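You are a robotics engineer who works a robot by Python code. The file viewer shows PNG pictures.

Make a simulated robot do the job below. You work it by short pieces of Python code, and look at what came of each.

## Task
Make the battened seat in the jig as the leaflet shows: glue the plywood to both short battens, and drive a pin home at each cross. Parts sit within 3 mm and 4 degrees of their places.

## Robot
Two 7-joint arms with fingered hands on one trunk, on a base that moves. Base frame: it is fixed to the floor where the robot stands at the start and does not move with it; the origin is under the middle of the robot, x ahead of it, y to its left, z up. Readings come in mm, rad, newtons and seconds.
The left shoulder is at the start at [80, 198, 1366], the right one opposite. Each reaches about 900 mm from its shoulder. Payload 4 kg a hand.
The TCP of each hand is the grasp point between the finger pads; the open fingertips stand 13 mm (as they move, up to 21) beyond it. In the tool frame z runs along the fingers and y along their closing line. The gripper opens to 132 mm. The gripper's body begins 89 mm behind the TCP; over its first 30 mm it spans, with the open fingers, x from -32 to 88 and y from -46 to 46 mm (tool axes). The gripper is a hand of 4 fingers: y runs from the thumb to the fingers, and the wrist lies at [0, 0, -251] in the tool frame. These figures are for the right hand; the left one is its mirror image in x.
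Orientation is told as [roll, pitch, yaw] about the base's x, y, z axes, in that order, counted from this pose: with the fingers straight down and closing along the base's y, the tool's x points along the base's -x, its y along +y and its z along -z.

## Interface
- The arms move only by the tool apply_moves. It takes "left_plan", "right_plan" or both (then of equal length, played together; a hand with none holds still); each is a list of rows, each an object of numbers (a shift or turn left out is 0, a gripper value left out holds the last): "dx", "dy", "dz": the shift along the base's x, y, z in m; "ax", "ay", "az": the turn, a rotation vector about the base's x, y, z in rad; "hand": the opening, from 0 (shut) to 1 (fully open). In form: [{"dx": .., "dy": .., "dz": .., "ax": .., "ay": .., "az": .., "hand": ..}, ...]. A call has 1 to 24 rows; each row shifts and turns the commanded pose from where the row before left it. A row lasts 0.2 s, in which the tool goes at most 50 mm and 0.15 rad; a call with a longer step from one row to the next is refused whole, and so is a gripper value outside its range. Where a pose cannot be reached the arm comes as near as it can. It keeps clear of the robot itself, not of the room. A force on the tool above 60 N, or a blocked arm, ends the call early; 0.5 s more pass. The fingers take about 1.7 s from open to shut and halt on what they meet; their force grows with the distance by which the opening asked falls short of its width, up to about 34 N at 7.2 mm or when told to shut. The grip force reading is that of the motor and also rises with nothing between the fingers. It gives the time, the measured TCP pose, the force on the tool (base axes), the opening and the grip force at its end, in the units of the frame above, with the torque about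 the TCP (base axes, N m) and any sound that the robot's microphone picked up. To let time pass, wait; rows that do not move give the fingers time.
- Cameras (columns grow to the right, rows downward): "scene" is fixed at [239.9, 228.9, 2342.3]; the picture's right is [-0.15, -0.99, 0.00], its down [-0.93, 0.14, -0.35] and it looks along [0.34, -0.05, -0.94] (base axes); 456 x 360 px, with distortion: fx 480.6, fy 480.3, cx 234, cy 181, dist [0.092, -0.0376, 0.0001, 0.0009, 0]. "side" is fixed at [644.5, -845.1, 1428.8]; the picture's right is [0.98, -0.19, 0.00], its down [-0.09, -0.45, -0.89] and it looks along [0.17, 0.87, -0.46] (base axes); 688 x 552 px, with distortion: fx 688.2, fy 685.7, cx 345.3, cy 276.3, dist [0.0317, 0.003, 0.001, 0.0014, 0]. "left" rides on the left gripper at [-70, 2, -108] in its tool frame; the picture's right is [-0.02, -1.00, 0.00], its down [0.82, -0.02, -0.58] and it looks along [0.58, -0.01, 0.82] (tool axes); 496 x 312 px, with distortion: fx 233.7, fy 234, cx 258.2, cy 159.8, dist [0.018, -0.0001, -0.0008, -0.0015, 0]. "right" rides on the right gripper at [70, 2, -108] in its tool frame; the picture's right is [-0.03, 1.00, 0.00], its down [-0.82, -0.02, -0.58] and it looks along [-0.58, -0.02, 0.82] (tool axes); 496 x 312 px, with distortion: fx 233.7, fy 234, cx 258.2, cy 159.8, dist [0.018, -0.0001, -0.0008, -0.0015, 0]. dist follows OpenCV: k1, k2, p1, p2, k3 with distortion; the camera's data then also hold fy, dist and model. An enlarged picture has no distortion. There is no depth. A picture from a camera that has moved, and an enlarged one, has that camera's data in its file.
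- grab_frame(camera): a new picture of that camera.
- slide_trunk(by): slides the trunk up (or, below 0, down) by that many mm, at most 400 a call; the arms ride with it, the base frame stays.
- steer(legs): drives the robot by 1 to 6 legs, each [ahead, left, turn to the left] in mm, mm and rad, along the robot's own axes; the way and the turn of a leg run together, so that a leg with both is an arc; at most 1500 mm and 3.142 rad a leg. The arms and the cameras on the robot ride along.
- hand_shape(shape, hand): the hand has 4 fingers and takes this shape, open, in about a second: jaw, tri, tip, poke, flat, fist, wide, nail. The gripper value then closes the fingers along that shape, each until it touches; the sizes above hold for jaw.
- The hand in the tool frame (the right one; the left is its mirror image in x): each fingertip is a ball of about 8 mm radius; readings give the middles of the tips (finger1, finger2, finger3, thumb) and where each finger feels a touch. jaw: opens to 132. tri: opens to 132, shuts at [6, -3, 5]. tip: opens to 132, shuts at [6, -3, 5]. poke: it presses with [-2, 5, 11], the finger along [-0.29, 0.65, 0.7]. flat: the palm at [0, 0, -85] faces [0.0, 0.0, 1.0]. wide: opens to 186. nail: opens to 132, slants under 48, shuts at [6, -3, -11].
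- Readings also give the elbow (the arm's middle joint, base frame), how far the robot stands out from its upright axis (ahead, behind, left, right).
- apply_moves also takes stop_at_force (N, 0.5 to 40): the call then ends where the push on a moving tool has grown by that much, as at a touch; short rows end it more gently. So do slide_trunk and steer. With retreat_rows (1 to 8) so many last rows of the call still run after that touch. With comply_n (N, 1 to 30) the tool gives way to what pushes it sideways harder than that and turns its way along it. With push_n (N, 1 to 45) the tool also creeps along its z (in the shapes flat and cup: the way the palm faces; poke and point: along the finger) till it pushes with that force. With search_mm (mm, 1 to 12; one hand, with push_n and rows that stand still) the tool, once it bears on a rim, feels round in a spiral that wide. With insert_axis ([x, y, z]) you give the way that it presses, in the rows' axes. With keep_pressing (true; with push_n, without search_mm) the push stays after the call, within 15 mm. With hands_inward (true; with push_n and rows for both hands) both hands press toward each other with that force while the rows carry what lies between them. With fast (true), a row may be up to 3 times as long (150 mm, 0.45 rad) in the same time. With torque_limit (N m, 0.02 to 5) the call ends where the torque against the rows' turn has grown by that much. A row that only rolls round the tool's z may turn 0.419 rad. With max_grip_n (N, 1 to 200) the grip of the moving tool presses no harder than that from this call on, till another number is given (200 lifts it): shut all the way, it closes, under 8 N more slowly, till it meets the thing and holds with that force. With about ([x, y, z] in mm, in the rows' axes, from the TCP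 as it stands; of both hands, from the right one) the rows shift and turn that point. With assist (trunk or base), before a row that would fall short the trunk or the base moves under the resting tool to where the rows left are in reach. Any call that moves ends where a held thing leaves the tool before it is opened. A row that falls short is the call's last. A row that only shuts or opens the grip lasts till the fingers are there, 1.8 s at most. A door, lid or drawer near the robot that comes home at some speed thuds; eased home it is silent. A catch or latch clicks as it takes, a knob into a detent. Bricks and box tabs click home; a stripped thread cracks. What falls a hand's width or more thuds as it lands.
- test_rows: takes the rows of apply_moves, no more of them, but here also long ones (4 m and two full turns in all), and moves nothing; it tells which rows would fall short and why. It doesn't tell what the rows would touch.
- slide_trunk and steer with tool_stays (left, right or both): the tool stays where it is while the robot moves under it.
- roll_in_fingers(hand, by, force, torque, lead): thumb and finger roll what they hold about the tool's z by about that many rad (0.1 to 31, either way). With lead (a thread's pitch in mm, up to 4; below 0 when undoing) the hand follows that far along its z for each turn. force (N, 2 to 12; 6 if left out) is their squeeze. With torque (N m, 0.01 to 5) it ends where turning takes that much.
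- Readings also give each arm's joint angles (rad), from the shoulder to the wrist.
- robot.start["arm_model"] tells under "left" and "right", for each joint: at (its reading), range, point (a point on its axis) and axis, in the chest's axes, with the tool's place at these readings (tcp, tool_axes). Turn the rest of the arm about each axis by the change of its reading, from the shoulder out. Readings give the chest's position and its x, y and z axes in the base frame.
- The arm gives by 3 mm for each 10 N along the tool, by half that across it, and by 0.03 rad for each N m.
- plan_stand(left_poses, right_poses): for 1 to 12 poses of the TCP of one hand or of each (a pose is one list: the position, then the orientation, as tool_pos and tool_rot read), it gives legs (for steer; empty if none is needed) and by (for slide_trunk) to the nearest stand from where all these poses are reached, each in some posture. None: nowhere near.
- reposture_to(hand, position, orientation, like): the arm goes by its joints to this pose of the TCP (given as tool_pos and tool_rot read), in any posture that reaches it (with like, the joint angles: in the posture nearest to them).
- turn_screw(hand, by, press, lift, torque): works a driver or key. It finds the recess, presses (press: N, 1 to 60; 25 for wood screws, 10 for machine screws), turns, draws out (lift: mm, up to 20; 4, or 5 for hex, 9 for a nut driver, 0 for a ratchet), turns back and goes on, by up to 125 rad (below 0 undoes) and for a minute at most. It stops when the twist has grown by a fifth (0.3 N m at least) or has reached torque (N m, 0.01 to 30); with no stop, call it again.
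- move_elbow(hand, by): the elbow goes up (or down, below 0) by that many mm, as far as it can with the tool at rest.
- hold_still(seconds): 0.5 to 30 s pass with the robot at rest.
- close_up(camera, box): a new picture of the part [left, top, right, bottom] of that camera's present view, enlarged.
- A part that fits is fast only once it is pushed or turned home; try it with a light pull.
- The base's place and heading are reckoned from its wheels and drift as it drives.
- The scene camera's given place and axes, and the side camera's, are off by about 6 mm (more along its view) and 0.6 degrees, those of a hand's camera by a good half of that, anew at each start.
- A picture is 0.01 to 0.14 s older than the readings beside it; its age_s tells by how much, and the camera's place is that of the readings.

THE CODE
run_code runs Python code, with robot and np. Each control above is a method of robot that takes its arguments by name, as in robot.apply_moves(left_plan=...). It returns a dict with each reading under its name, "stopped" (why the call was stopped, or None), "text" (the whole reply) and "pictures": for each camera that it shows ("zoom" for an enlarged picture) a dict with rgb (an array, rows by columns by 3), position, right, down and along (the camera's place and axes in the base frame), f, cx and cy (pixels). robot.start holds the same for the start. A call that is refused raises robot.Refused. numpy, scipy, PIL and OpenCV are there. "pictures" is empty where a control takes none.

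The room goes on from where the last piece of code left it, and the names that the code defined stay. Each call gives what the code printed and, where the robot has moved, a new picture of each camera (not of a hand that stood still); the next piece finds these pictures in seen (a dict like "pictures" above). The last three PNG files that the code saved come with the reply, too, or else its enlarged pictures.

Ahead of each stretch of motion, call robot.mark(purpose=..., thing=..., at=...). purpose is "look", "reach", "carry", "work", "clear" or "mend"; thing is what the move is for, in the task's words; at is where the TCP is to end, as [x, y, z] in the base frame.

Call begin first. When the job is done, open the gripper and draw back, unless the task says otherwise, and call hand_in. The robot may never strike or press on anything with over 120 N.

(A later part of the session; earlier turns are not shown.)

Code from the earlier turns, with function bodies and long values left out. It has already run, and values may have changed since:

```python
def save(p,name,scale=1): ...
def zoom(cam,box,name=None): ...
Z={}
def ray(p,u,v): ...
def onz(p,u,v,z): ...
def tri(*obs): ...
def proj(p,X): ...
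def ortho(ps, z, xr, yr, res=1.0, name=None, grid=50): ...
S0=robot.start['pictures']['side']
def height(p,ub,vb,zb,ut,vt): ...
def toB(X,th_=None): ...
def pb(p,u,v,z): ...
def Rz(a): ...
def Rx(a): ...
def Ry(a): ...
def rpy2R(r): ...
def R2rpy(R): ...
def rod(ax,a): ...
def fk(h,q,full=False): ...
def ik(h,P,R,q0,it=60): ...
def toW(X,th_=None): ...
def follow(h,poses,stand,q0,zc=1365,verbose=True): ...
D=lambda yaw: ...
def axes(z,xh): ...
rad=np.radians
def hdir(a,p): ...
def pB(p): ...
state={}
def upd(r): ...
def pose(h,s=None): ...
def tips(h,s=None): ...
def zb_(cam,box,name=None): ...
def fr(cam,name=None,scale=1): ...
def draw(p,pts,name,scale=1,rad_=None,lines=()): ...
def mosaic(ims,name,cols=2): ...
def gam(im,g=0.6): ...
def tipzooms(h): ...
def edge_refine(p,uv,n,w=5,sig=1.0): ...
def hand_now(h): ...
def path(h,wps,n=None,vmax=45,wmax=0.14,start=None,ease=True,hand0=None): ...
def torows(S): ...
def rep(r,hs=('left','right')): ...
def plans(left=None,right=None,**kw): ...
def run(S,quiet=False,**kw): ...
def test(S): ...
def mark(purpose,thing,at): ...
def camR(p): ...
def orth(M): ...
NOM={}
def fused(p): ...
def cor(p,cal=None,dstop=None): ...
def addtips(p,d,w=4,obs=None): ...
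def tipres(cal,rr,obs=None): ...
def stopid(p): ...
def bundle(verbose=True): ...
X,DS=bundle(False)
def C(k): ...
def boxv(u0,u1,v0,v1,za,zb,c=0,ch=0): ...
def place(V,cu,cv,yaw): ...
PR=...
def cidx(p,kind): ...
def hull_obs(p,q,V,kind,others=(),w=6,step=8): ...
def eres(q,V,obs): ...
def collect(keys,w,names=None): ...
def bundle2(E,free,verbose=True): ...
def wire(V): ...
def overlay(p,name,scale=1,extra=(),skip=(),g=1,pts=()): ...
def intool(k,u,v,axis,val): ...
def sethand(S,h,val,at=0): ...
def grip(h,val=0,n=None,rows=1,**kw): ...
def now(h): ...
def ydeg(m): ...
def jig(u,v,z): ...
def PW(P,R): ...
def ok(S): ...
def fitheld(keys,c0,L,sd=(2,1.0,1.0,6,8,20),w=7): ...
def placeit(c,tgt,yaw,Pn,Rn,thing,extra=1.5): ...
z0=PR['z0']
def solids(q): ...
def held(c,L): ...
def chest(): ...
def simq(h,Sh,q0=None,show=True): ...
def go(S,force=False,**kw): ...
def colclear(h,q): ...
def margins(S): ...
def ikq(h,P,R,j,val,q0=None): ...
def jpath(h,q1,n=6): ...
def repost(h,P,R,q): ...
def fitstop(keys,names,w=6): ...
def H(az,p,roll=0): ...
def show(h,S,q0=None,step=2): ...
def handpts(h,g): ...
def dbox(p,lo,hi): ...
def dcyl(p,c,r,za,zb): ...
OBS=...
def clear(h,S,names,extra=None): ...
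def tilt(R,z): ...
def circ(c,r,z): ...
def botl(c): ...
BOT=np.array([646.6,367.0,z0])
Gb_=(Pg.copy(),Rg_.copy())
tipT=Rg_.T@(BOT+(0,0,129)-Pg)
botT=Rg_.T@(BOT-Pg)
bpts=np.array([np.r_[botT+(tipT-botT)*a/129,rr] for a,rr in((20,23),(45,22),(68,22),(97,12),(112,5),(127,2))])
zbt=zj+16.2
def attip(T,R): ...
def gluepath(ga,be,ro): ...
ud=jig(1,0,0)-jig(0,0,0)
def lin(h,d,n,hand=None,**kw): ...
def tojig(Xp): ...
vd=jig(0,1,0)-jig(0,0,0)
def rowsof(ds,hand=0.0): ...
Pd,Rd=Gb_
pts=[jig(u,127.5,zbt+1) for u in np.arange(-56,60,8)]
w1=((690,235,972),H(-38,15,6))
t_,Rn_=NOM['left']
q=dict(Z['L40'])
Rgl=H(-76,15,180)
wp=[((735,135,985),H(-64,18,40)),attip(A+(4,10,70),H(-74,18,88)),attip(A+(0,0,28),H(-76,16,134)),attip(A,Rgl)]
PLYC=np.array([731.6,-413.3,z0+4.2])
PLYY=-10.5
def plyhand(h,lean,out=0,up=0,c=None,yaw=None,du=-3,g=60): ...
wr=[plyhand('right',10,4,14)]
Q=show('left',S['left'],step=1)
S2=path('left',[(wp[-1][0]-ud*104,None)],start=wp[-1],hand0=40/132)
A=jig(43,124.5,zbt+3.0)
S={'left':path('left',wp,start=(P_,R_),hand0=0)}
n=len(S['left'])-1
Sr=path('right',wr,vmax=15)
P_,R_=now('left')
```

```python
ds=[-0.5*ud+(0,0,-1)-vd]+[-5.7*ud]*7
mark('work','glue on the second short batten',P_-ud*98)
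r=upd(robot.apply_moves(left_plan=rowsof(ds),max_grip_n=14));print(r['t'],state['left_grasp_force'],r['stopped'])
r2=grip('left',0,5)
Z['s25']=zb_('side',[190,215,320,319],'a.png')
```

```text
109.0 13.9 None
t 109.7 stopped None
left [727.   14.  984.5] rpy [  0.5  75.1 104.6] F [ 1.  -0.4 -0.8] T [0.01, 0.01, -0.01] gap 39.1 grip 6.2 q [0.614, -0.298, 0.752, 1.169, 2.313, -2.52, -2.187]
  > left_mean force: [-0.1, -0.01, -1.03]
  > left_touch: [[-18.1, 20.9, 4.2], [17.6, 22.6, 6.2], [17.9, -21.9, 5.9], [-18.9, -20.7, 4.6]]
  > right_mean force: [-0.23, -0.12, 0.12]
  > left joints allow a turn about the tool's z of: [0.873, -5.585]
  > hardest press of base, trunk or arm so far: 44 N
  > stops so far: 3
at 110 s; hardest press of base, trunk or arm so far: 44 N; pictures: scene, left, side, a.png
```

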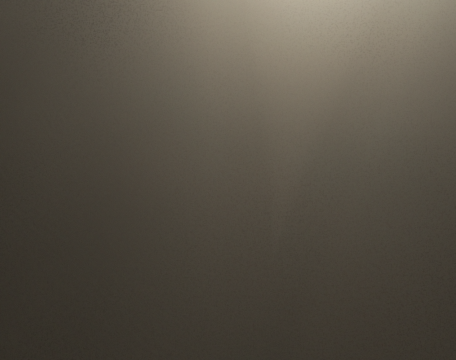

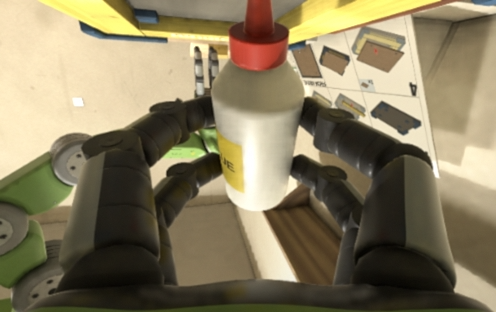

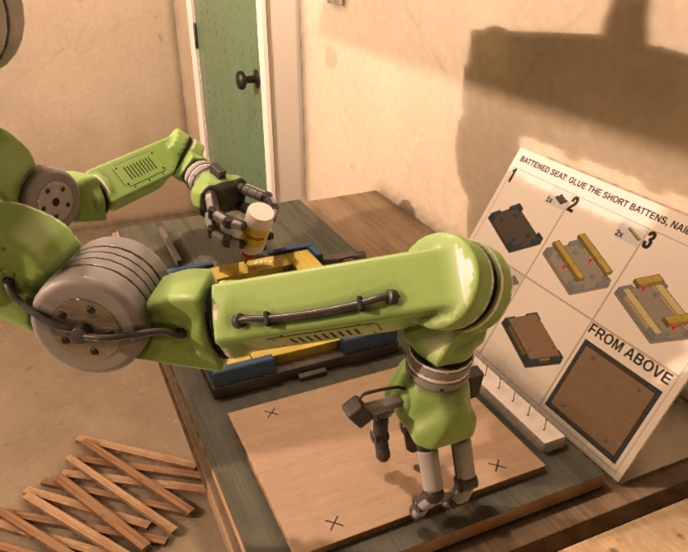

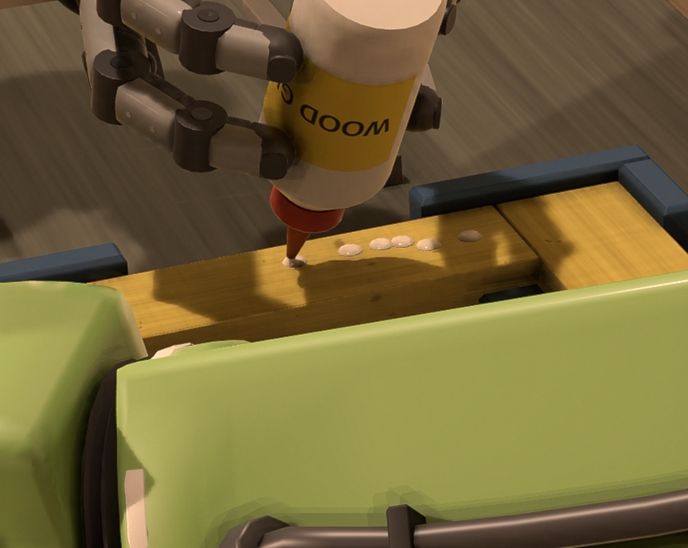

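```python
ds=[(0,0,1.8)-0.5*ud]+[-5.2*ud]*11
mark('work','glue on the second short batten',P_-ud*98)
r=upd(robot.apply_moves(left_plan=rowsof(ds),max_grip_n=17));print(r['t'],state['left_grasp_force'],r['stopped'],state['left_finger_gap'],[l for l in r['text'].split('\n') if 'touch' in l])
r2=grip('left',0,5)
Z['s26']=zb_('side',[190,215,320,319],'a.png')
```

```text
112.6 16.6 None 39.0 ['left_touch: [[-18.5, 20.3, 4.3], [17.9, 22.1, 6.3], [17.8, -20.7, 5.6], [-18.8, -21.4, 3.0]]']
t 113.4 stopped None
left [666.8  17.4 987.6] rpy [  0.5  75.1 104.6] F [ 0.6  0.3 -1.6] T [-0.02, -0.0, 0.02] gap 39.4 grip 5.9 q [0.724, -0.52, 0.892, 1.234, 2.522, -2.786, -2.009]
  > left_mean force: [-0.18, 0.3, -1.49]
  > left_touch: [[-18.6, 21.1, 3.5], [18.0, 22.0, 6.6], [18.5, -21.5, 5.5], [-18.1, -20.4, 4.2]]
  > right_mean force: [-0.09, -0.45, -0.1]
  > left joints allow a turn about the tool's z of: [1.047, -1.571]
  > hardest press of base, trunk or arm so far: 44 N
  > stops so far: 3
at 113 s; hardest press of base, trunk or arm so far: 44 N; pictures: scene, left, side, a.png
```

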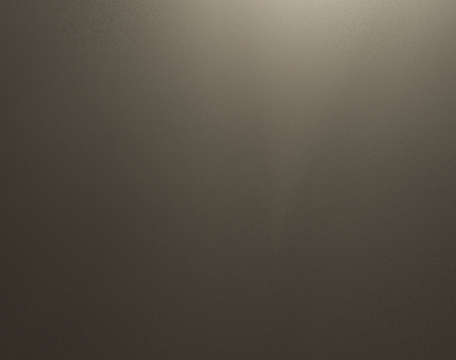

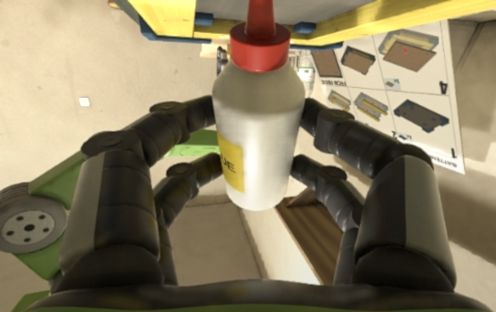

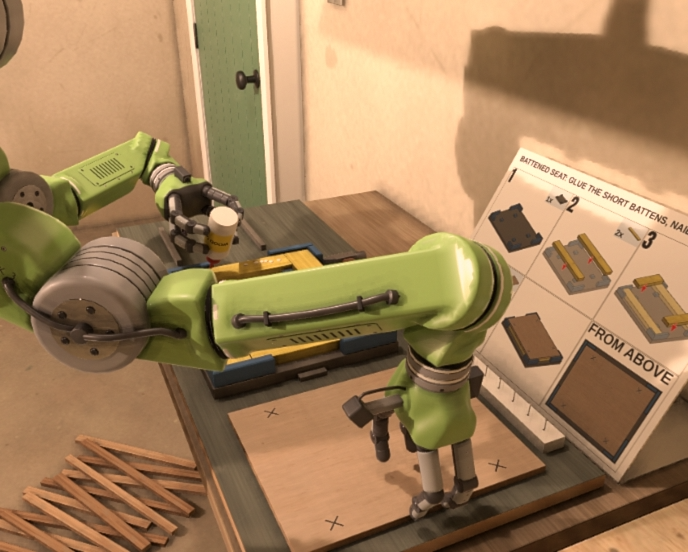

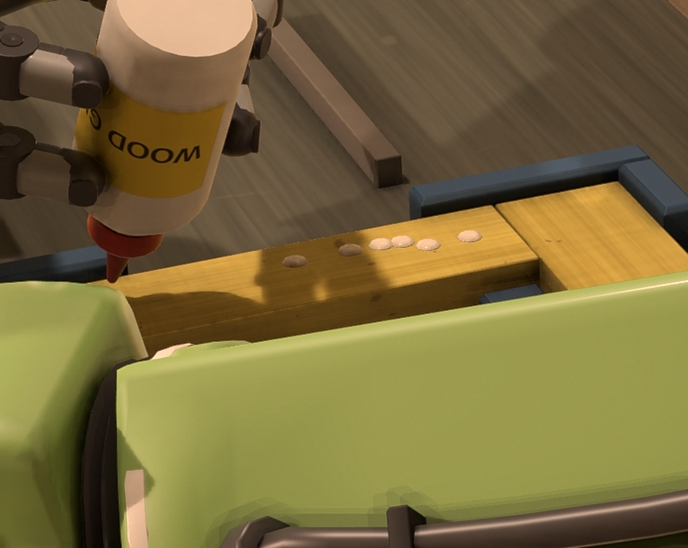

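```python
Z['s27']=zb_('side',[185,225,275,297],'a.png');Z['L45']=zb_('left',[190,0,330,225],'b.png')
def bead_h(k,uv,vj):
    o,d=ray(C(k),*uv);a=tojig(o);b=tojig(o+d)-a;X_=a+b*(vj-a[1])/b[1];return X_-(0,0,zbt)
print('blobs',[tojig(onz(C('s26'),*uv,zbt+1)) for uv in((469,236),(427,244.5),(402,241),(381,244),(350,249.5),(294,261))])
print('run1 end',bead_h('s21',(324,341),-120.5),'run2 end',bead_h('s22',(549,246),-124.4))
for vj in(128,131,134): print(vj,'run4 start',bead_h('s24',(414,234),vj),'end',bead_h('s25',(291,261),vj),'run5 end',bead_h('s26',(113,282),vj+2))
```

```text
blobs [array([ 59.4, 129.2, 904.2]), array([ 44.7, 129. , 904.2]), array([ 38.1, 134.9, 904.2]), array([ 31.1, 135.7, 904.2]), array([ 20.5, 136. , 904.2]), array([  1.3, 135.4, 904.2])]
run1 end [ -17.3 -120.5    1.4] run2 end [  64.1 -124.4    1.9]
128 run4 start [ 40.2 128.    6.2] end [ -1.7 128.    4.9] run5 end [-59.5 130.    8.5]
131 run4 start [ 41.1 131.    4.7] end [ -0.9 131.    3.4] run5 end [-58.9 133.    7. ]
134 run4 start [ 42.  134.    3.2] end [ -0.1 134.    1.9] run5 end [-58.2 136.    5.5]
at 113 s; hardest press of base, trunk or arm so far: 44 N; pictures: a.png, b.png
```

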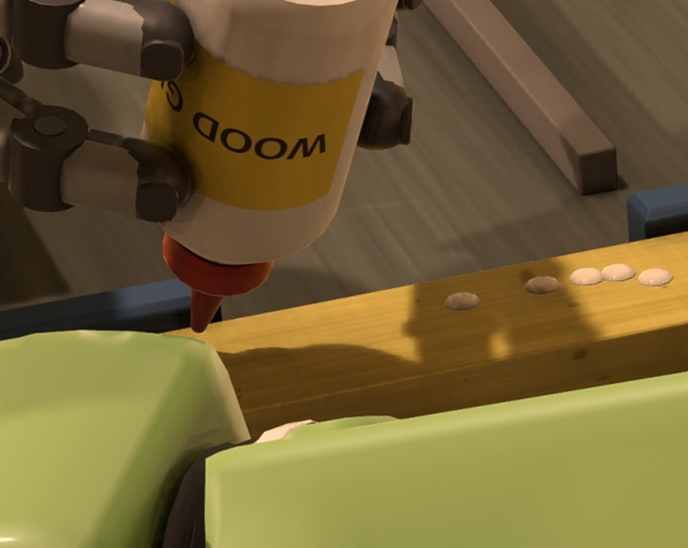

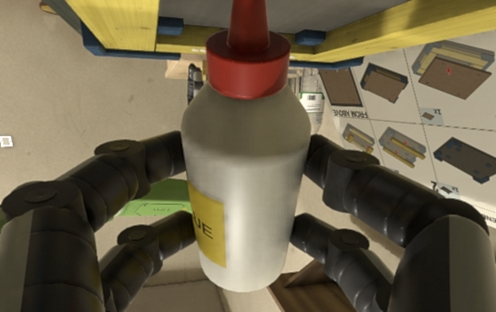

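```python
ds=[(0,0,-3.0)-2*vd+1*ud,(0,0,-1.1)-2*vd+4*ud]+[5.7*ud-0.3*vd]*11
mark('mend','glue on the second short batten',pose('left')[0]+np.sum(ds,0))
r=upd(robot.apply_moves(left_plan=rowsof(ds),max_grip_n=13));print(r['t'],state['left_grasp_force'],r['stopped'],state['left_finger_gap'],state['left_contact_force'])
r2=grip('left',0,5)
Z['s28']=zb_('side',[190,215,320,319],'a.png')
```

```text
116.7 12.7 None 38.1 [-0.1, -0.3, -2.4]
t 117.3 stopped None
left [735.3   7.5 983.6] rpy [  0.5  75.1 104.6] F [-0.6 -0.4 -0.2] T [-0.02, 0.01, 0.02] gap 38.7 grip 6.1 q [0.583, -0.276, 0.723, 1.175, 2.265, -2.459, -2.227]
  > left_mean force: [0.06, 0.03, -1.2]
  > left_touch: [[-17.7, 21.5, 4.1], [17.6, 21.3, 5.6], [18.1, -20.8, 6.2], [-17.8, -21.4, 4.0]]
  > right_mean force: [0.29, 0.21, 0.44]
  > left joints allow a turn about the tool's z of: [0.873, -5.76]
  > hardest press of base, trunk or arm so far: 44 N
  > stops so far: 3
at 117 s; hardest press of base, trunk or arm so far: 44 N; pictures: scene, left, side, a.png
```

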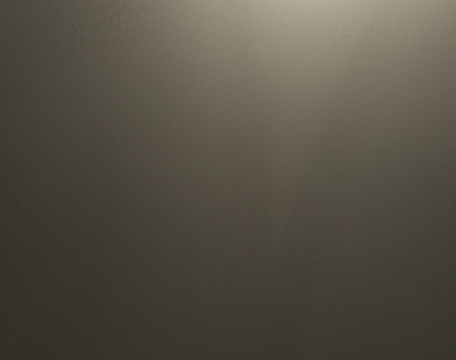

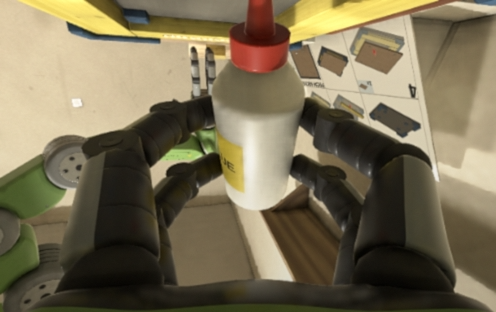

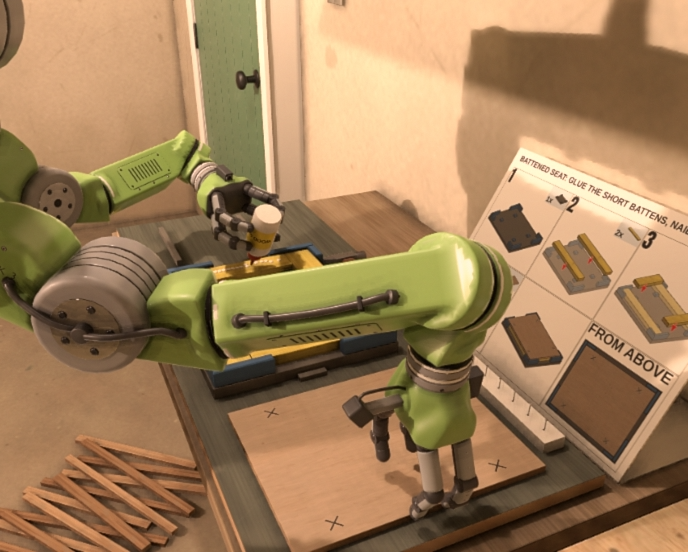

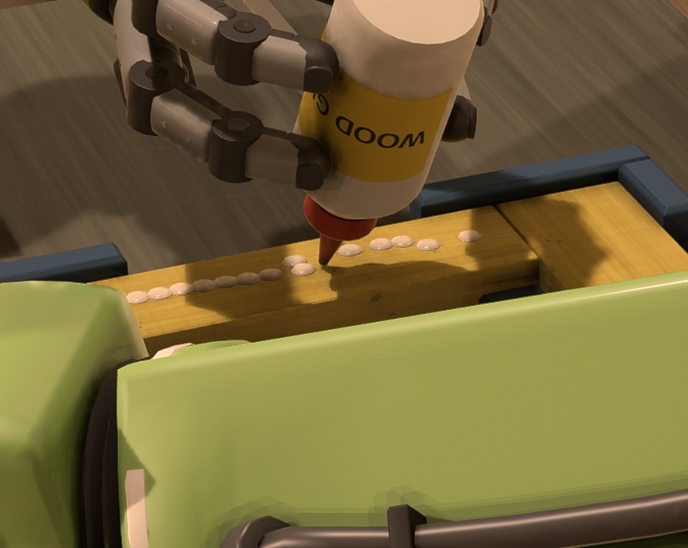

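```python
mark('work','glue on the second short batten',pose('left')[0]+ud*6)
r=upd(robot.apply_moves(left_plan=rowsof([1.5*ud]*4),max_grip_n=13))
r2=grip('left',0,5)
Z['s29']=zb_('side',[190,215,320,319],'a.png')
P_,R_=now('left');T_=P_+R_@tipT
wp=[attip(T_+(2,0,28),H(-76,16,134)),attip(T_+(0,10,72),H(-74,18,88)),((735,140,985),H(-62,18,36)),((690,240,972),H(-36,15,6)),(Pd+(2,-8,34),H(-2,8)),(Pd+(0,0,9),Rd)]
S={'left':path('left',wp,start=(P_,R_),hand0=0)}
print(clear('left',[(a,b,40/132) for a,b,_ in S['left']],['bench','frame','fences'],bpts))
mark('carry','glue bottle',Pd)
r=go(S)
Z['s30']=zb_('side',[110,150,220,238]);P_,R_=now('left')
draw(C('s30'),[P_+R_@botT,P_+R_@tipT],'b.png',lines=[[P_+R_@Gb_[1].T@(x-Gb_[0]) for x in circ(BOT,rr,z0+zz)] for rr,zz in((22,3),(22,78),(11.5,103))])
```

```text
t 119.2 stopped None
left [741.6   7.  982.4] rpy [  0.5  75.1 104.6] F [ 0.8  0.6 -1.3] T [0.0, 0.0, -0.02] gap 38.6 grip 5.9 q [0.576, -0.255, 0.714, 1.162, 2.253, -2.442, -2.238]
  > left_mean force: [-0.11, 0.24, -1.72]
  > left_touch: [[-17.5, 20.8, 3.9], [17.7, 21.8, 5.8], [17.8, -21.2, 6.4], [-17.8, -20.8, 4.4]]
  > right_mean force: [-0.02, -0.38, 0.03]
  > left joints allow a turn about the tool's z of: [0.873, -5.76]
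  > hardest press of base, trunk or arm so far: 44 N
  > stops so far: 3
{'bench': array([33, 34, 36, 39, 44, 49, 56, 64, 63, 59, 55, 53, 53, 52, 51, 53, 57, 61, 66, 71, 72, 70, 67, 64, 60, 56, 53, 50, 46, 40, 32, 17,  6]), 'frame': array([ -1,   0,   2,   5,  10,  16,  22,  30,  32,  28,  25,  23,  24,  28,  29,  34,  42,  50,  60,  69,  78,  89, 100, 112, 126, 141, 158, 181,
       202, 219, 229, 229, 229]), 'fences': array([ 46,  45,  43,  41,  36,  32,  29,  27,  23,  20,  17,  16,  15,  18,  20,  23,  29,  37,  47,  56,  67,  81,  90,  99, 111, 126, 143, 165,
       187, 204, 214, 215, 214])}
left end [1.49, -0.54, 1.15, 0.57, 2.02, -1.64, 0.11] min [0.53, -0.54, 0.71, 0.51, 2.01, -2.45, -2.24] max [1.49, 0.04, 1.32, 1.15, 2.25, -1.64, 0.4] err 0.001
  column clearance 31
t 126.5 stopped None
left [641.6 366.8 922.9] rpy [ -0.1 -83.3   5. ] F [-0.3 -0.2 -1.1] T [0.02, -0.01, 0.02] gap 39.0 grip 5.0 q [1.496, -0.536, 1.141, 0.564, 2.023, -1.649, 0.106]
  > left_touch: [[-17.7, 20.6, 4.3], [17.7, 22.0, 5.4], [18.4, -20.7, 7.1], [-18.3, -20.9, 4.3]]
  > left joints allow a turn about the tool's z of: [3.316, -2.967]
  > hardest press of base, trunk or arm so far: 44 N
  > stops so far: 3
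at 127 s; hardest press of base, trunk or arm so far: 44 N; pictures: scene, left, side, a.png, b.png
```

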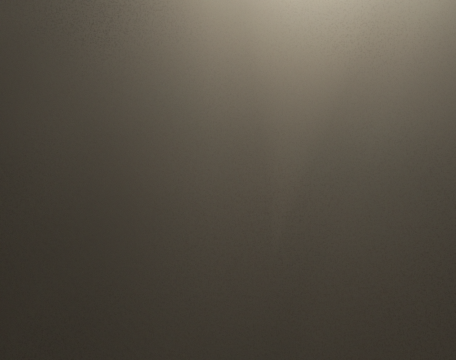

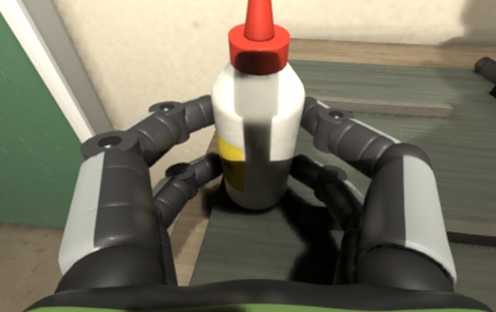

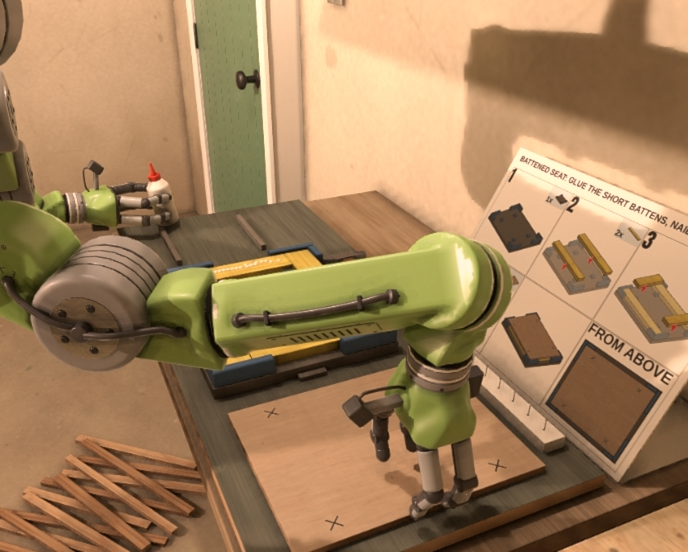

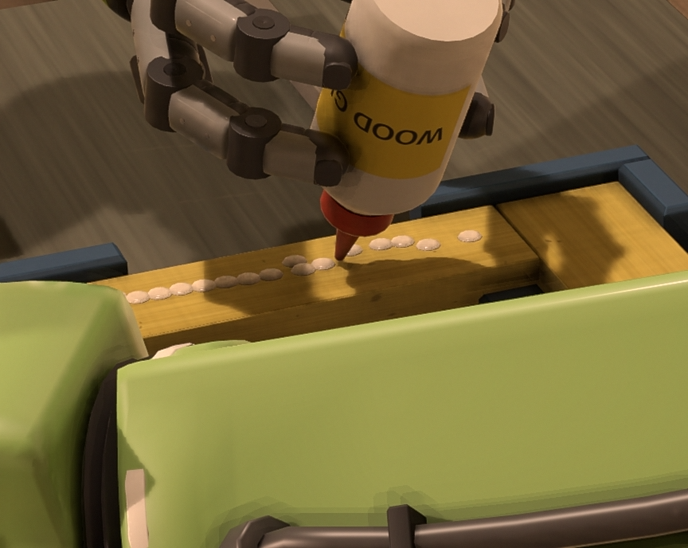

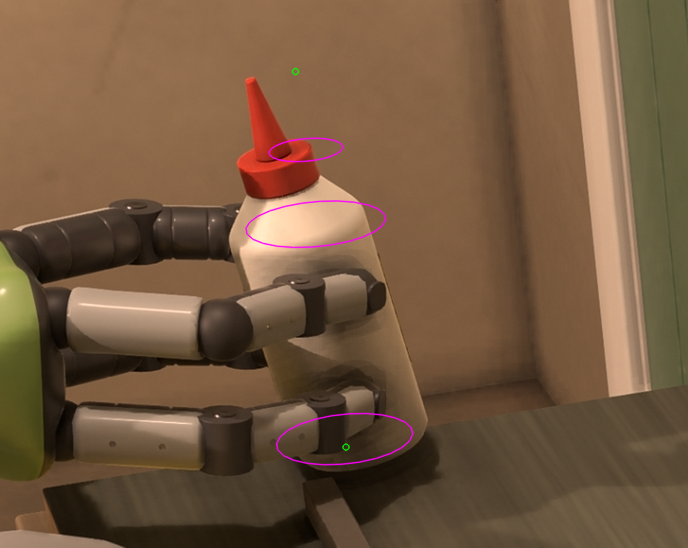

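```python
Rd2=H(5,7+9.0);Pd2=BOT+(0,0,45)-5*Rd2[:,2]+(1.5,0,0)
mark('carry','glue bottle',Pd2)
S={'left':path('left',[(Pd2+(0,0,7),Rd2)],start=(P_,R_),wmax=0.08)}
r=go(S)
S={'left':path('left',[(Pd2-(0,0,2.5),Rd2)],start=(Pd2+(0,0,7),Rd2),vmax=3,ease=False)}
r=run(S,stop_at_force=2.0)
Z['s31']=zb_('side',[110,150,220,238]);draw(C('s31'),[BOT+(0,0,129)],'b.png',lines=[circ(BOT,rr,z0+zz) for rr,zz in((22,3),(22,78),(11.5,103))])
```

```text
left end [1.46, -0.64, 1.27, 0.64, 1.81, -1.55, 0.21] min [1.46, -0.64, 1.13, 0.56, 1.81, -1.64, 0.1] max [1.49, -0.53, 1.27, 0.64, 2.02, -1.55, 0.21] err 0.001
  column clearance 67
t 127.8 stopped None
left [642.7 365.4 925.2] rpy [ -0.9 -73.8   5.8] F [-0.1  0.3 -1.4] T [-0.0, -0.02, 0.01] gap 39.0 grip 5.0 q [1.464, -0.649, 1.272, 0.646, 1.812, -1.562, 0.22]
  > left_touch: [[-18.0, 21.4, 3.8], [18.5, 21.0, 5.4], [17.9, -19.8, 6.1], [-18.2, -21.4, 4.2]]
  > left joints allow a turn about the tool's z of: [3.491, -2.967]
  > hardest press of base, trunk or arm so far: 44 N
  > stops so far: 3
t 129.4 stopped stopped in row 4 (left hand): the force on the tool changed by as much as was asked; the commanded pose now lies on the row's line, as far along as the tool got
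left [643.4 366.2 915. ] rpy [ -0.8 -73.8   5.7] F [-0.1 -0.7 -0.2] T [-0.01, 0.0, 0.0] gap 38.4 grip 5.0 q [1.464, -0.625, 1.244, 0.632, 1.815, -1.557, 0.197]
  > left_touch: [[-18.4, 20.5, 4.5], [18.5, 21.8, 5.2], [18.7, -21.0, 5.5], [-19.0, -21.0, 4.1]]
  > left joints allow a turn about the tool's z of: [3.491, -2.967]
  > hardest press of base, trunk or arm so far: 44 N
  > stops so far: 3
  > stopped in row 4 (left hand): the force on the tool changed by as much as was asked; the commanded pose now lies on the row's line, as far along as the tool got
at 129 s; hardest press of base, trunk or arm so far: 44 N; pictures: scene, left, side, b.png
```

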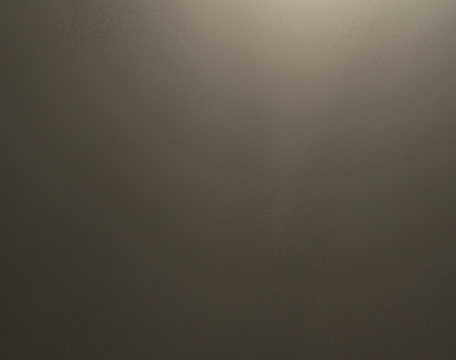

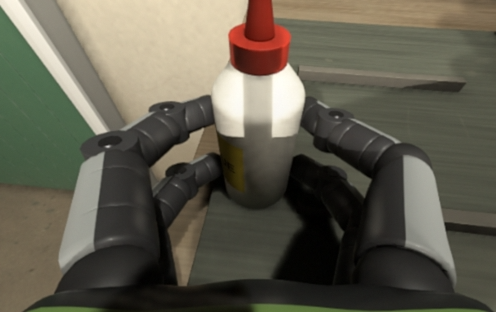

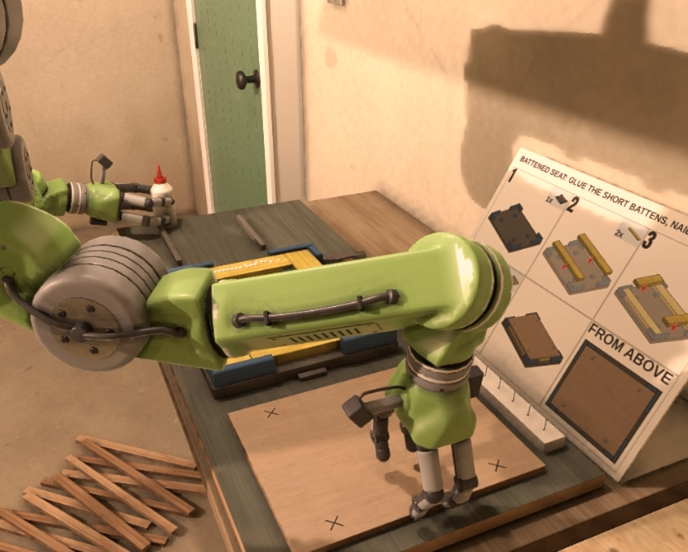

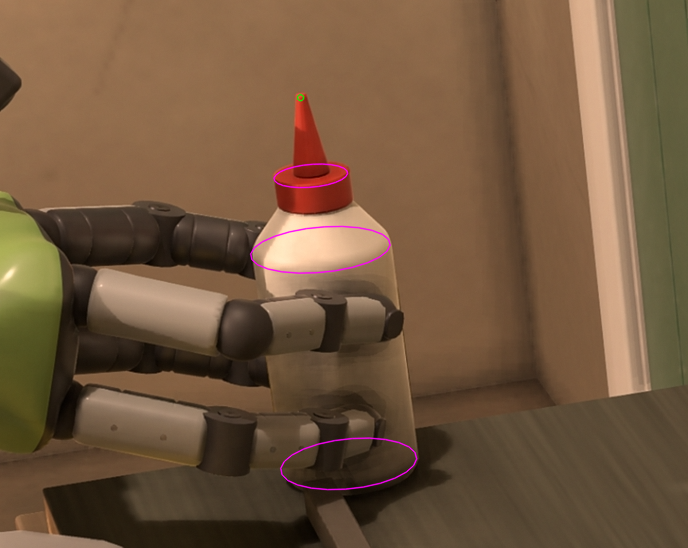

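```python
# leaflet plane from the side view: bottom edge on the bench, top-left corner by verticality of its plane
s0=pB(S0);s0['cam']='side';Z['s0']=s0
bl=onz(C('s0'),429,312,z0);br=onz(C('s0'),619,483,z0);print('leaflet foot',bl,br)
o,d=ray(C('s0'),521,148);e=(br-bl)/np.linalg.norm(br-bl);tl=o+d*((bl-o)@e)/(d@e);print('top left',tl)
nl=np.cross(e,tl-bl);nl/=np.linalg.norm(nl);nl*=-np.sign(nl[0]);print(nl)
OBS['leaflet']=lambda p:np.where(p[:,1]>bl[1]+60,999,(p-bl)@nl)
st=now('left');zb_dir=st[1][:,2]*[1,1,0]
Lpre=plyhand('left',10,4,24)
wpL=[(st[0]-62*zb_dir+(0,0,12),None),((578,320,940),H(-14,18)),((615,235,958),H(-55,30)),((735,85,968),H(-92,52)),((738,-130,968),tilt(D(-140),hdir(-90,72))),(Lpre[0]+(0,12,28),tilt(D(-176),hdir(-90,80))),Lpre]
SL=path('left',wpL,start=st,hand0=76/132);QL=show('left',SL,step=1);print(clear('left',SL,['bottle','jig','bench']))
def plytraj(lean0=10,lean1=22):
    c0=PLYC;c1=jig(0,0,zbt+4.2);y0=PLYY;y1=1570.8+PR['jy']
    K=[(c0,y0,lean0),(c0+(0,0,22),y0,lean1),(c0+(0,10,60),y0+40,lean1),((c0+c1)/2*[1,1,0]+(0,0,c0[2]+64),(y0+y1)/2,lean1),(c1+(0,-10,30),y1-50,lean1),(c1+(0,0,20),y1,lean1)]
    return K
K=plytraj()
def armpts(h,q):
    Cp,Cr=chest();P,R,pts,_=fk(h,q,True);L=[pts[2],pts[3],pts[5],P-R[:,2]*100];o=[]
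    for a,b,rr in zip(L[:-1],L[1:],(65,55,48)): o+=[np.r_[Cr@(a+(b-a)*s)+Cp,rr] for s in np.linspace(0,1,6)]
    return np.array(o)
def armgap(qL,qR):
    a=armpts('left',qL);b=armpts('right',qR);return (np.linalg.norm(a[:,None,:3]-b[None,:,:3],axis=2)-a[:,None,3]-b[None,:,3]).min()
Ks=[(a[0]+(b[0]-a[0])*s,a[1]+(b[1]-a[1])*s,a[2]+(b[2]-a[2])*s) for a,b in zip(K[:-1],K[1:]) for s in np.linspace(0,1,4,endpoint=False)]+[K[-1]]
SS={h:[plyhand(h,k[2],c=k[0],yaw=k[1])+(60/132,) for k in Ks] for h in('left','right')}
Q1=show('left',SS['left'],QL[-1],1);Q2=show('right',SS['right'],None,1);print([round(armgap(a,b)) for a,b in zip(Q1,Q2)]);print(clear('right',SS['right'],['leaflet','fences']),clear('left',SS['left'],['fences','frame']))
```

```text
leaflet foot [ 950.2 -170.9  869.3] [ 942.1 -582.8  869.3]
top left [1093.5 -173.7 1120.8]
[-0.9  0.   0.5]
left end [-0.72, 0.11, 0.82, 0.87, 0.83, -2.07, -0.14] min [-0.72, -0.68, 0.82, 0.31, 0.83, -2.71, -0.14] max [1.66, 0.11, 1.55, 1.07, 2.02, -1.55, 0.68] err 0.0
   [67, 77, 93, 96, 97, 91, 84, 75, 65, 56, 46, 32, 24, 39, 54, 62, 52, 42, 33, 24, 23, 35, 51, 65, 77, 85, 92, 95, 96]
{'bottle': array([ 13,  14,  35,  28,  17,  13,  16,  22,  20,  17,  29,  45,  53,  82, 125, 167, 201, 235, 272, 310, 344, 377, 412, 453, 496, 538, 573, 587,
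       591]), 'jig': array([212, 212, 212, 206, 191, 178, 166, 154, 143, 131, 118, 101,  83,  68,  50,  37,  31,  30,  28,  28,  28,  28,  29,  28,  25,  20,  13,  12,
         9]), 'bench': array([18, 21, 29, 36, 41, 45, 48, 52, 55, 58, 61, 64, 66, 69, 72, 74, 72, 71, 70, 69, 69, 69, 70, 69, 67, 61, 54, 37, 23])}
left end [-0.66, -1.07, 1.15, 1.81, 0.39, -1.92, 1.23] min [-0.73, -1.08, 0.75, 0.86, 0.39, -2.06, -0.27] max [-0.6, 0.14, 1.17, 1.83, 1.0, -1.92, 1.23] err 0.0
   [97, 95, 93, 91, 88, 88, 88, 87, 87, 90, 102, 94, 89, 87, 88, 90, 91, 91, 91, 91, 91]
right end [-0.46, 0.82, 0.46, 0.22, 2.45, 2.34, -0.37] min [-0.46, -0.29, 0.46, 0.21, 2.33, 2.31, -0.39] max [0.6, 0.82, 1.33, 0.94, 2.48, 2.66, 0.27] err 0.001
   [68, 71, 75, 78, 82, 81, 80, 79, 78, 84, 90, 97, 105, 117, 133, 151, 172, 174, 176, 178, 180]
[118, 130, 142, 153, 165, 165, 165, 165, 165, 165, 161, 147, 133, 117, 100, 82, 64, 63, 62, 62, 61]
{'leaflet': array([167, 170, 172, 175, 178, 181, 185, 189, 192, 175, 160, 145, 132, 120, 112, 108, 111, 109, 108, 107, 160]), 'fences': array([200, 203, 207, 210, 212, 211, 210, 209, 208, 168, 126,  88,  58,  29,  23,  25,  70,  73,  76,  79,  82])} {'fences': array([13, 13, 13, 15, 17, 20, 25, 30, 35, 25, 24, 41, 37, 42, 54, 68, 82, 82, 82, 82, 82]), 'frame': array([24, 24, 24, 25, 27, 31, 35, 40, 46, 27, 28, 29, 30, 30, 30, 30, 30, 28, 25, 23, 20])}
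at 129 s; hardest press of base, trunk or arm so far: 44 N; pictures: none, as the robot has not moved
```

```python
GP=80
K=plytraj(7.5,19)
Ks=[(a[0]+(b[0]-a[0])*s,a[1]+(b[1]-a[1])*s,a[2]+(b[2]-a[2])*s) for a,b in zip(K[:-1],K[1:]) for s in np.linspace(0,1,4,endpoint=False)]+[K[-1]]
SS={h:[plyhand(h,k[2],c=k[0],yaw=k[1],g=GP)+(GP/132,) for k in Ks] for h in('left','right')}
Q1=simq('left',SS['left'],QL[-1]);Q2=simq('right',SS['right']);print(min(armgap(a,b) for a,b in zip(Q1,Q2)))
mark('clear','glue bottle',wpL[0][0])
r=grip('left',GP/132)
st=now('left');Lpre=plyhand('left',7.5,5,20,g=GP)
wpL=[(st[0]-64*zb_dir+(0,0,12),None),((574,318,940),H(-14,18)),((615,233,958),H(-55,30)),((738,85,970),H(-92,52)),((738,-130,972),tilt(D(-140),hdir(-90,72))),(Lpre[0]+(0,10,34),tilt(D(-177),hdir(-90,82))),Lpre]
S={'left':path('left',wpL,start=st)};n=len(S['left'])-1
Sr=path('right',[plyhand('right',7.5,5,12,g=GP)],n=4);S['right']=[Sr[0]]*(n+1-len(Sr))+Sr;sethand(S,'right',GP/132,at=n-8)
print(clear('left',S['left'],['bottle','jig']))
mark('reach','plywood',plyhand('left',7.5,g=GP)[0])
r=go(S)
Z['L46']=fr('left','a.png',2);Z['R13']=fr('right','b.png',2)
```

```text
left end [-0.6, -1.03, 1.21, 1.73, 0.48, -2.0, 1.21] min [-0.76, -1.03, 0.72, 0.8, 0.48, -2.1, -0.23] max [-0.6, 0.2, 1.23, 1.74, 0.97, -1.97, 1.21] err 0.0
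right end [-0.48, 0.63, 0.69, 0.25, 2.41, 2.37, -0.37] min [-0.48, -0.33, 0.69, 0.25, 2.31, 2.29, -0.39] max [0.56, 0.63, 1.36, 0.98, 2.46, 2.64, 0.33] err 0.001
40.60617839747215
t 130.9 stopped None
left [643.3 366.2 915.2] rpy [ -0.9 -74.    5.7] F [ 0.3  0.2 -0.4] T [0.0, -0.02, 0.05] gap 78.6 grip 0.0 q [1.464, -0.625, 1.244, 0.63, 1.815, -1.559, 0.197]
  > left_mean force: [0.19, -0.21, -0.31]
  > right_mean force: [0.09, 0.03, 0.23]
  > left joints allow a turn about the tool's z of: [3.491, -2.967]
  > hardest press of base, trunk or arm so far: 44 N
  > stops so far: 3
{'bottle': array([ 15,  16,  35,  32,  22,  17,  18,  23,  23,  19,  26,  44,  51,  71, 113, 154, 191, 223, 257, 294, 328, 360, 394, 431, 474, 518, 559, 589,
       599, 602]), 'jig': array([212, 212, 212, 206, 191, 176, 164, 153, 142, 131, 119, 104,  87,  72,  56,  42,  35,  33,  32,  31,  31,  31,  32,  33,  31,  28,  23,  20,
        19,  16])}
left end [-0.75, 0.17, 0.78, 0.82, 0.8, -2.07, -0.12] min [-0.75, -0.67, 0.78, 0.31, 0.8, -2.7, -0.12] max [1.67, 0.17, 1.55, 1.06, 2.02, -1.55, 0.67] err 0.0
  column clearance 21
right end [0.46, -0.33, 1.15, 0.97, 2.4, 2.33, 0.29] min [0.46, -0.33, 1.15, 0.92, 2.4, 2.33, 0.23] max [0.5, -0.29, 1.15, 0.97, 2.42, 2.37, 0.29] err 0.0
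  column clearance 61
t 138.7 stopped None
left [ 727.2 -327.6  908.7] rpy [  7.6   0.1 179.1] F [ 0.2 -0.5  0.3] T [0.0, 0.0, -0.01] gap 78.9 grip 0.1 q [-0.754, 0.124, 0.899, 0.723, 0.771, -2.03, -0.141]
right [ 726.4 -497.4  901.7] rpy [ 7.6  0.1 -0.5] F [-0.6  0.8 -0.3] T [0.05, -0.01, 0.02] gap 79.9 grip 0.1 q [0.459, -0.354, 1.187, 0.958, 2.4, 2.337, 0.284]
  > left joints allow a turn about the tool's z of: [2.967, -3.316]
  > right joints allow a turn about the tool's z of: [2.967, -3.491]
  > hardest press of base, trunk or arm so far: 44 N
  > stops so far: 3
at 139 s; hardest press of base, trunk or arm so far: 44 N; pictures: scene, right, left, side, a.png, b.png
```

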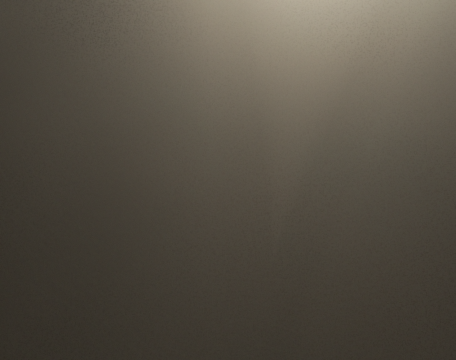

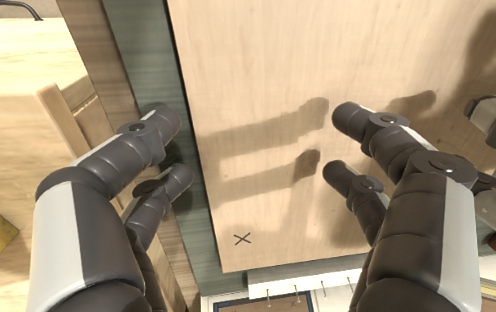

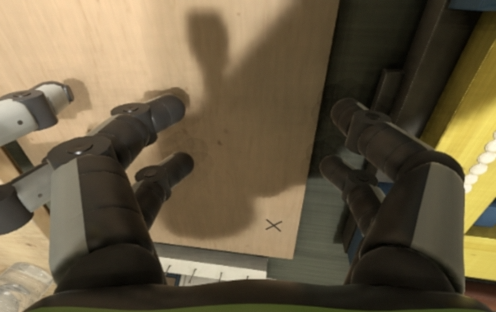

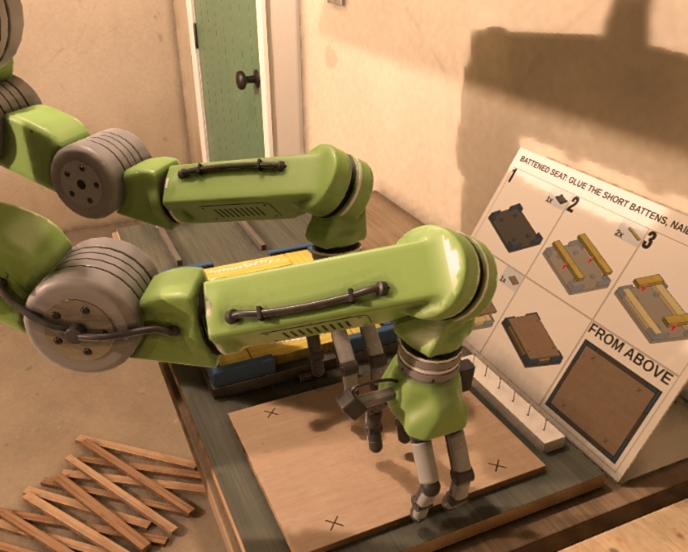

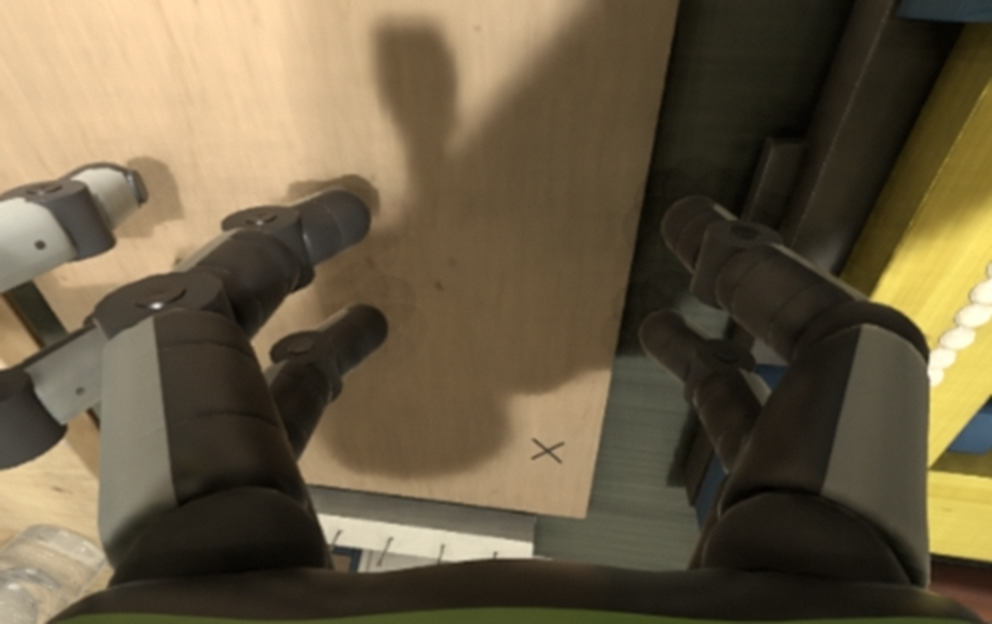

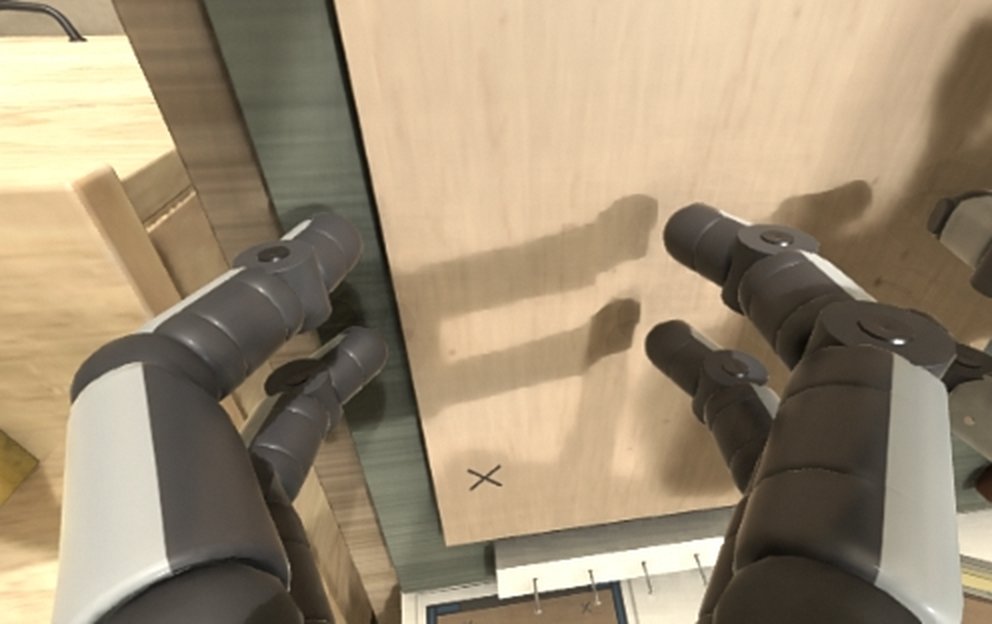

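```python
def plybox(c,yaw): return boxv(-150,150,-120,120,-4.2,4.2)@Rz(yaw/1000).T+np.array(c)
def edgepts(k,A,B,z,n=12,w=6):
    q=C(k);out=[]
    for s in np.linspace(0,1,n):
        X_=np.array(A)+(np.array(B)-np.array(A))*s;uv=proj(q,X_);d=proj(q,X_+(np.array(B)-np.array(A))*0.01)-uv;d/=np.linalg.norm(d)
        Hh,Ww=Z[k]['rgb'].shape[:2]
        if not(w+2<uv[0]<Ww-w-2 and w+2<uv[1]<Hh-w-2): continue
        e,g=edge_refine(Z[k],uv,np.array([d[1],-d[0]]),w);out.append(onz(q,*e,z))
    return np.array(out)
Z['L47']=zb_('left',[230,0,400,270]);Z['R14']=zb_('right',[130,0,300,285]);zp=z0+8.4
V=plybox(PLYC,PLYY)[4:]
eL=edgepts('L47',V[3]+(V[2]-V[3])*0.33,V[2]-(5,0,0),zp);eR=edgepts('R14',V[0]+(V[1]-V[0])*0.33,V[1]-(5,0,0),zp)
print(eL[:,:2].T,'\n',eR[:,:2].T,'\n',V)
print(onz(C('L46'),273.5,225,zp),onz(C('R13'),242,238.5,zp),X['c2'],X['c3'])
for h,k in(('left','L47'),('right','R14')):
    P_,R_=fused(Z[k]);print(h,P_,P_+np.array(state[h+'_fingertips'])@R_.T)
```

```text
[[ 681.8  699.6  717.4  735.3  753.1  770.9  788.7  806.5  824.3  842.2  860.   877.8]
 [-293.4 -293.5 -293.7 -293.8 -294.  -294.3 -294.5 -294.6 -294.8 -294.9 -295.1 -295.3]] 
 [[ 679.2  697.   714.8  732.7  750.5  768.3  786.1  803.9  821.7  839.6  857.4  875.2]
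 [-531.6 -531.8 -532.  -532.2 -532.4 -532.5 -532.6 -532.8 -533.  -533.2 -533.3 -533.4]] 
 [[ 580.3 -531.7  877.7]
 [ 880.3 -534.9  877.7]
 [ 882.9 -294.9  877.7]
 [ 582.9 -291.7  877.7]]
[ 830.8 -317.1  877.7] [ 829.6 -510.9  877.7] [ 832.9 -316.6  877.8] [ 831.1 -511.4  877.8]
left [ 727.7 -328.6  909. ] [[ 708.8 -375.7  910.5]
 [ 745.1 -377.6  909.1]
 [ 746.2 -282.1  897.5]
 [ 708.9 -281.2  898.2]]
right [ 727.1 -497.2  902.2] [[ 709.5 -449.2  904. ]
 [ 746.  -449.5  903.5]
 [ 744.7 -543.9  890.8]
 [ 708.8 -544.2  891.4]]
at 139 s; hardest press of base, trunk or arm so far: 44 N; pictures: 288_zoom.png, 289_zoom.png
```

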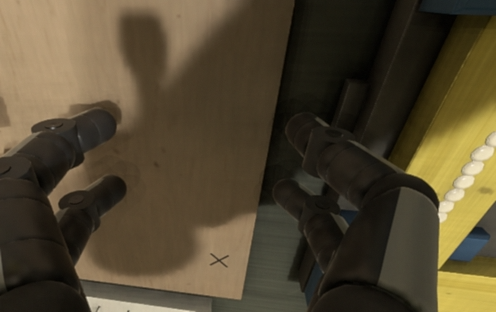

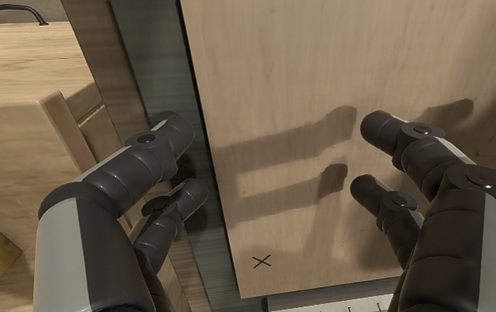

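```python
stL=fused(Z['L47']);stR=fused(Z['R14'])
RL=plyhand('left',7.5,g=GP)[1];RR=plyhand('right',7.5,g=GP)[1]
S={'left':path('left',[(stL[0]+(1,-3,-19.7),RL)],start=stL,n=5),'right':path('right',[(stR[0]+(1,3,-12.9),RR)],start=stR,n=5)}
mark('reach','plywood',S['left'][-1][0])
r=run(S)
print(tips('left'),tips('right'))
```

```text
t 140.0 stopped None
left [ 729.5 -330.6  891.8] rpy [  7.4   0.2 179.1] F [-0.   0.4  0.7] T [0.04, -0.05, -0.02] gap 78.9 grip 0.2 q [-0.756, 0.148, 0.841, 0.709, 0.735, -1.962, -0.18]
right [ 728.6 -495.3  890.4] rpy [ 7.5  0.  -0.5] F [-0.1 -1.   2.3] T [-0.1, -0.03, 0.01] gap 79.9 grip 0.1 q [0.45, -0.34, 1.141, 0.967, 2.428, 2.293, 0.319]
  > left_touch: [-, -, [17.3, -49.9, 14.2], -]
  > right_touch: [-, -, [-18.1, -49.9, 14.3], -]
  > left joints allow a turn about the tool's z of: [2.967, -3.316]
  > right joints allow a turn about the tool's z of: [2.967, -3.491]
  > hardest press of base, trunk or arm so far: 44 N
  > stops so far: 3
[[ 710.5 -377.6  893.3]
 [ 746.6 -379.2  892.8]
 [ 748.1 -284.   880.4]
 [ 710.8 -283.1  881. ]] [[ 711.  -447.2  892.2]
 [ 747.5 -447.6  891.7]
 [ 746.2 -542.1  879.1]
 [ 710.3 -542.3  879.7]]
at 140 s; hardest press of base, trunk or arm so far: 44 N; pictures: scene, right, left, side
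```

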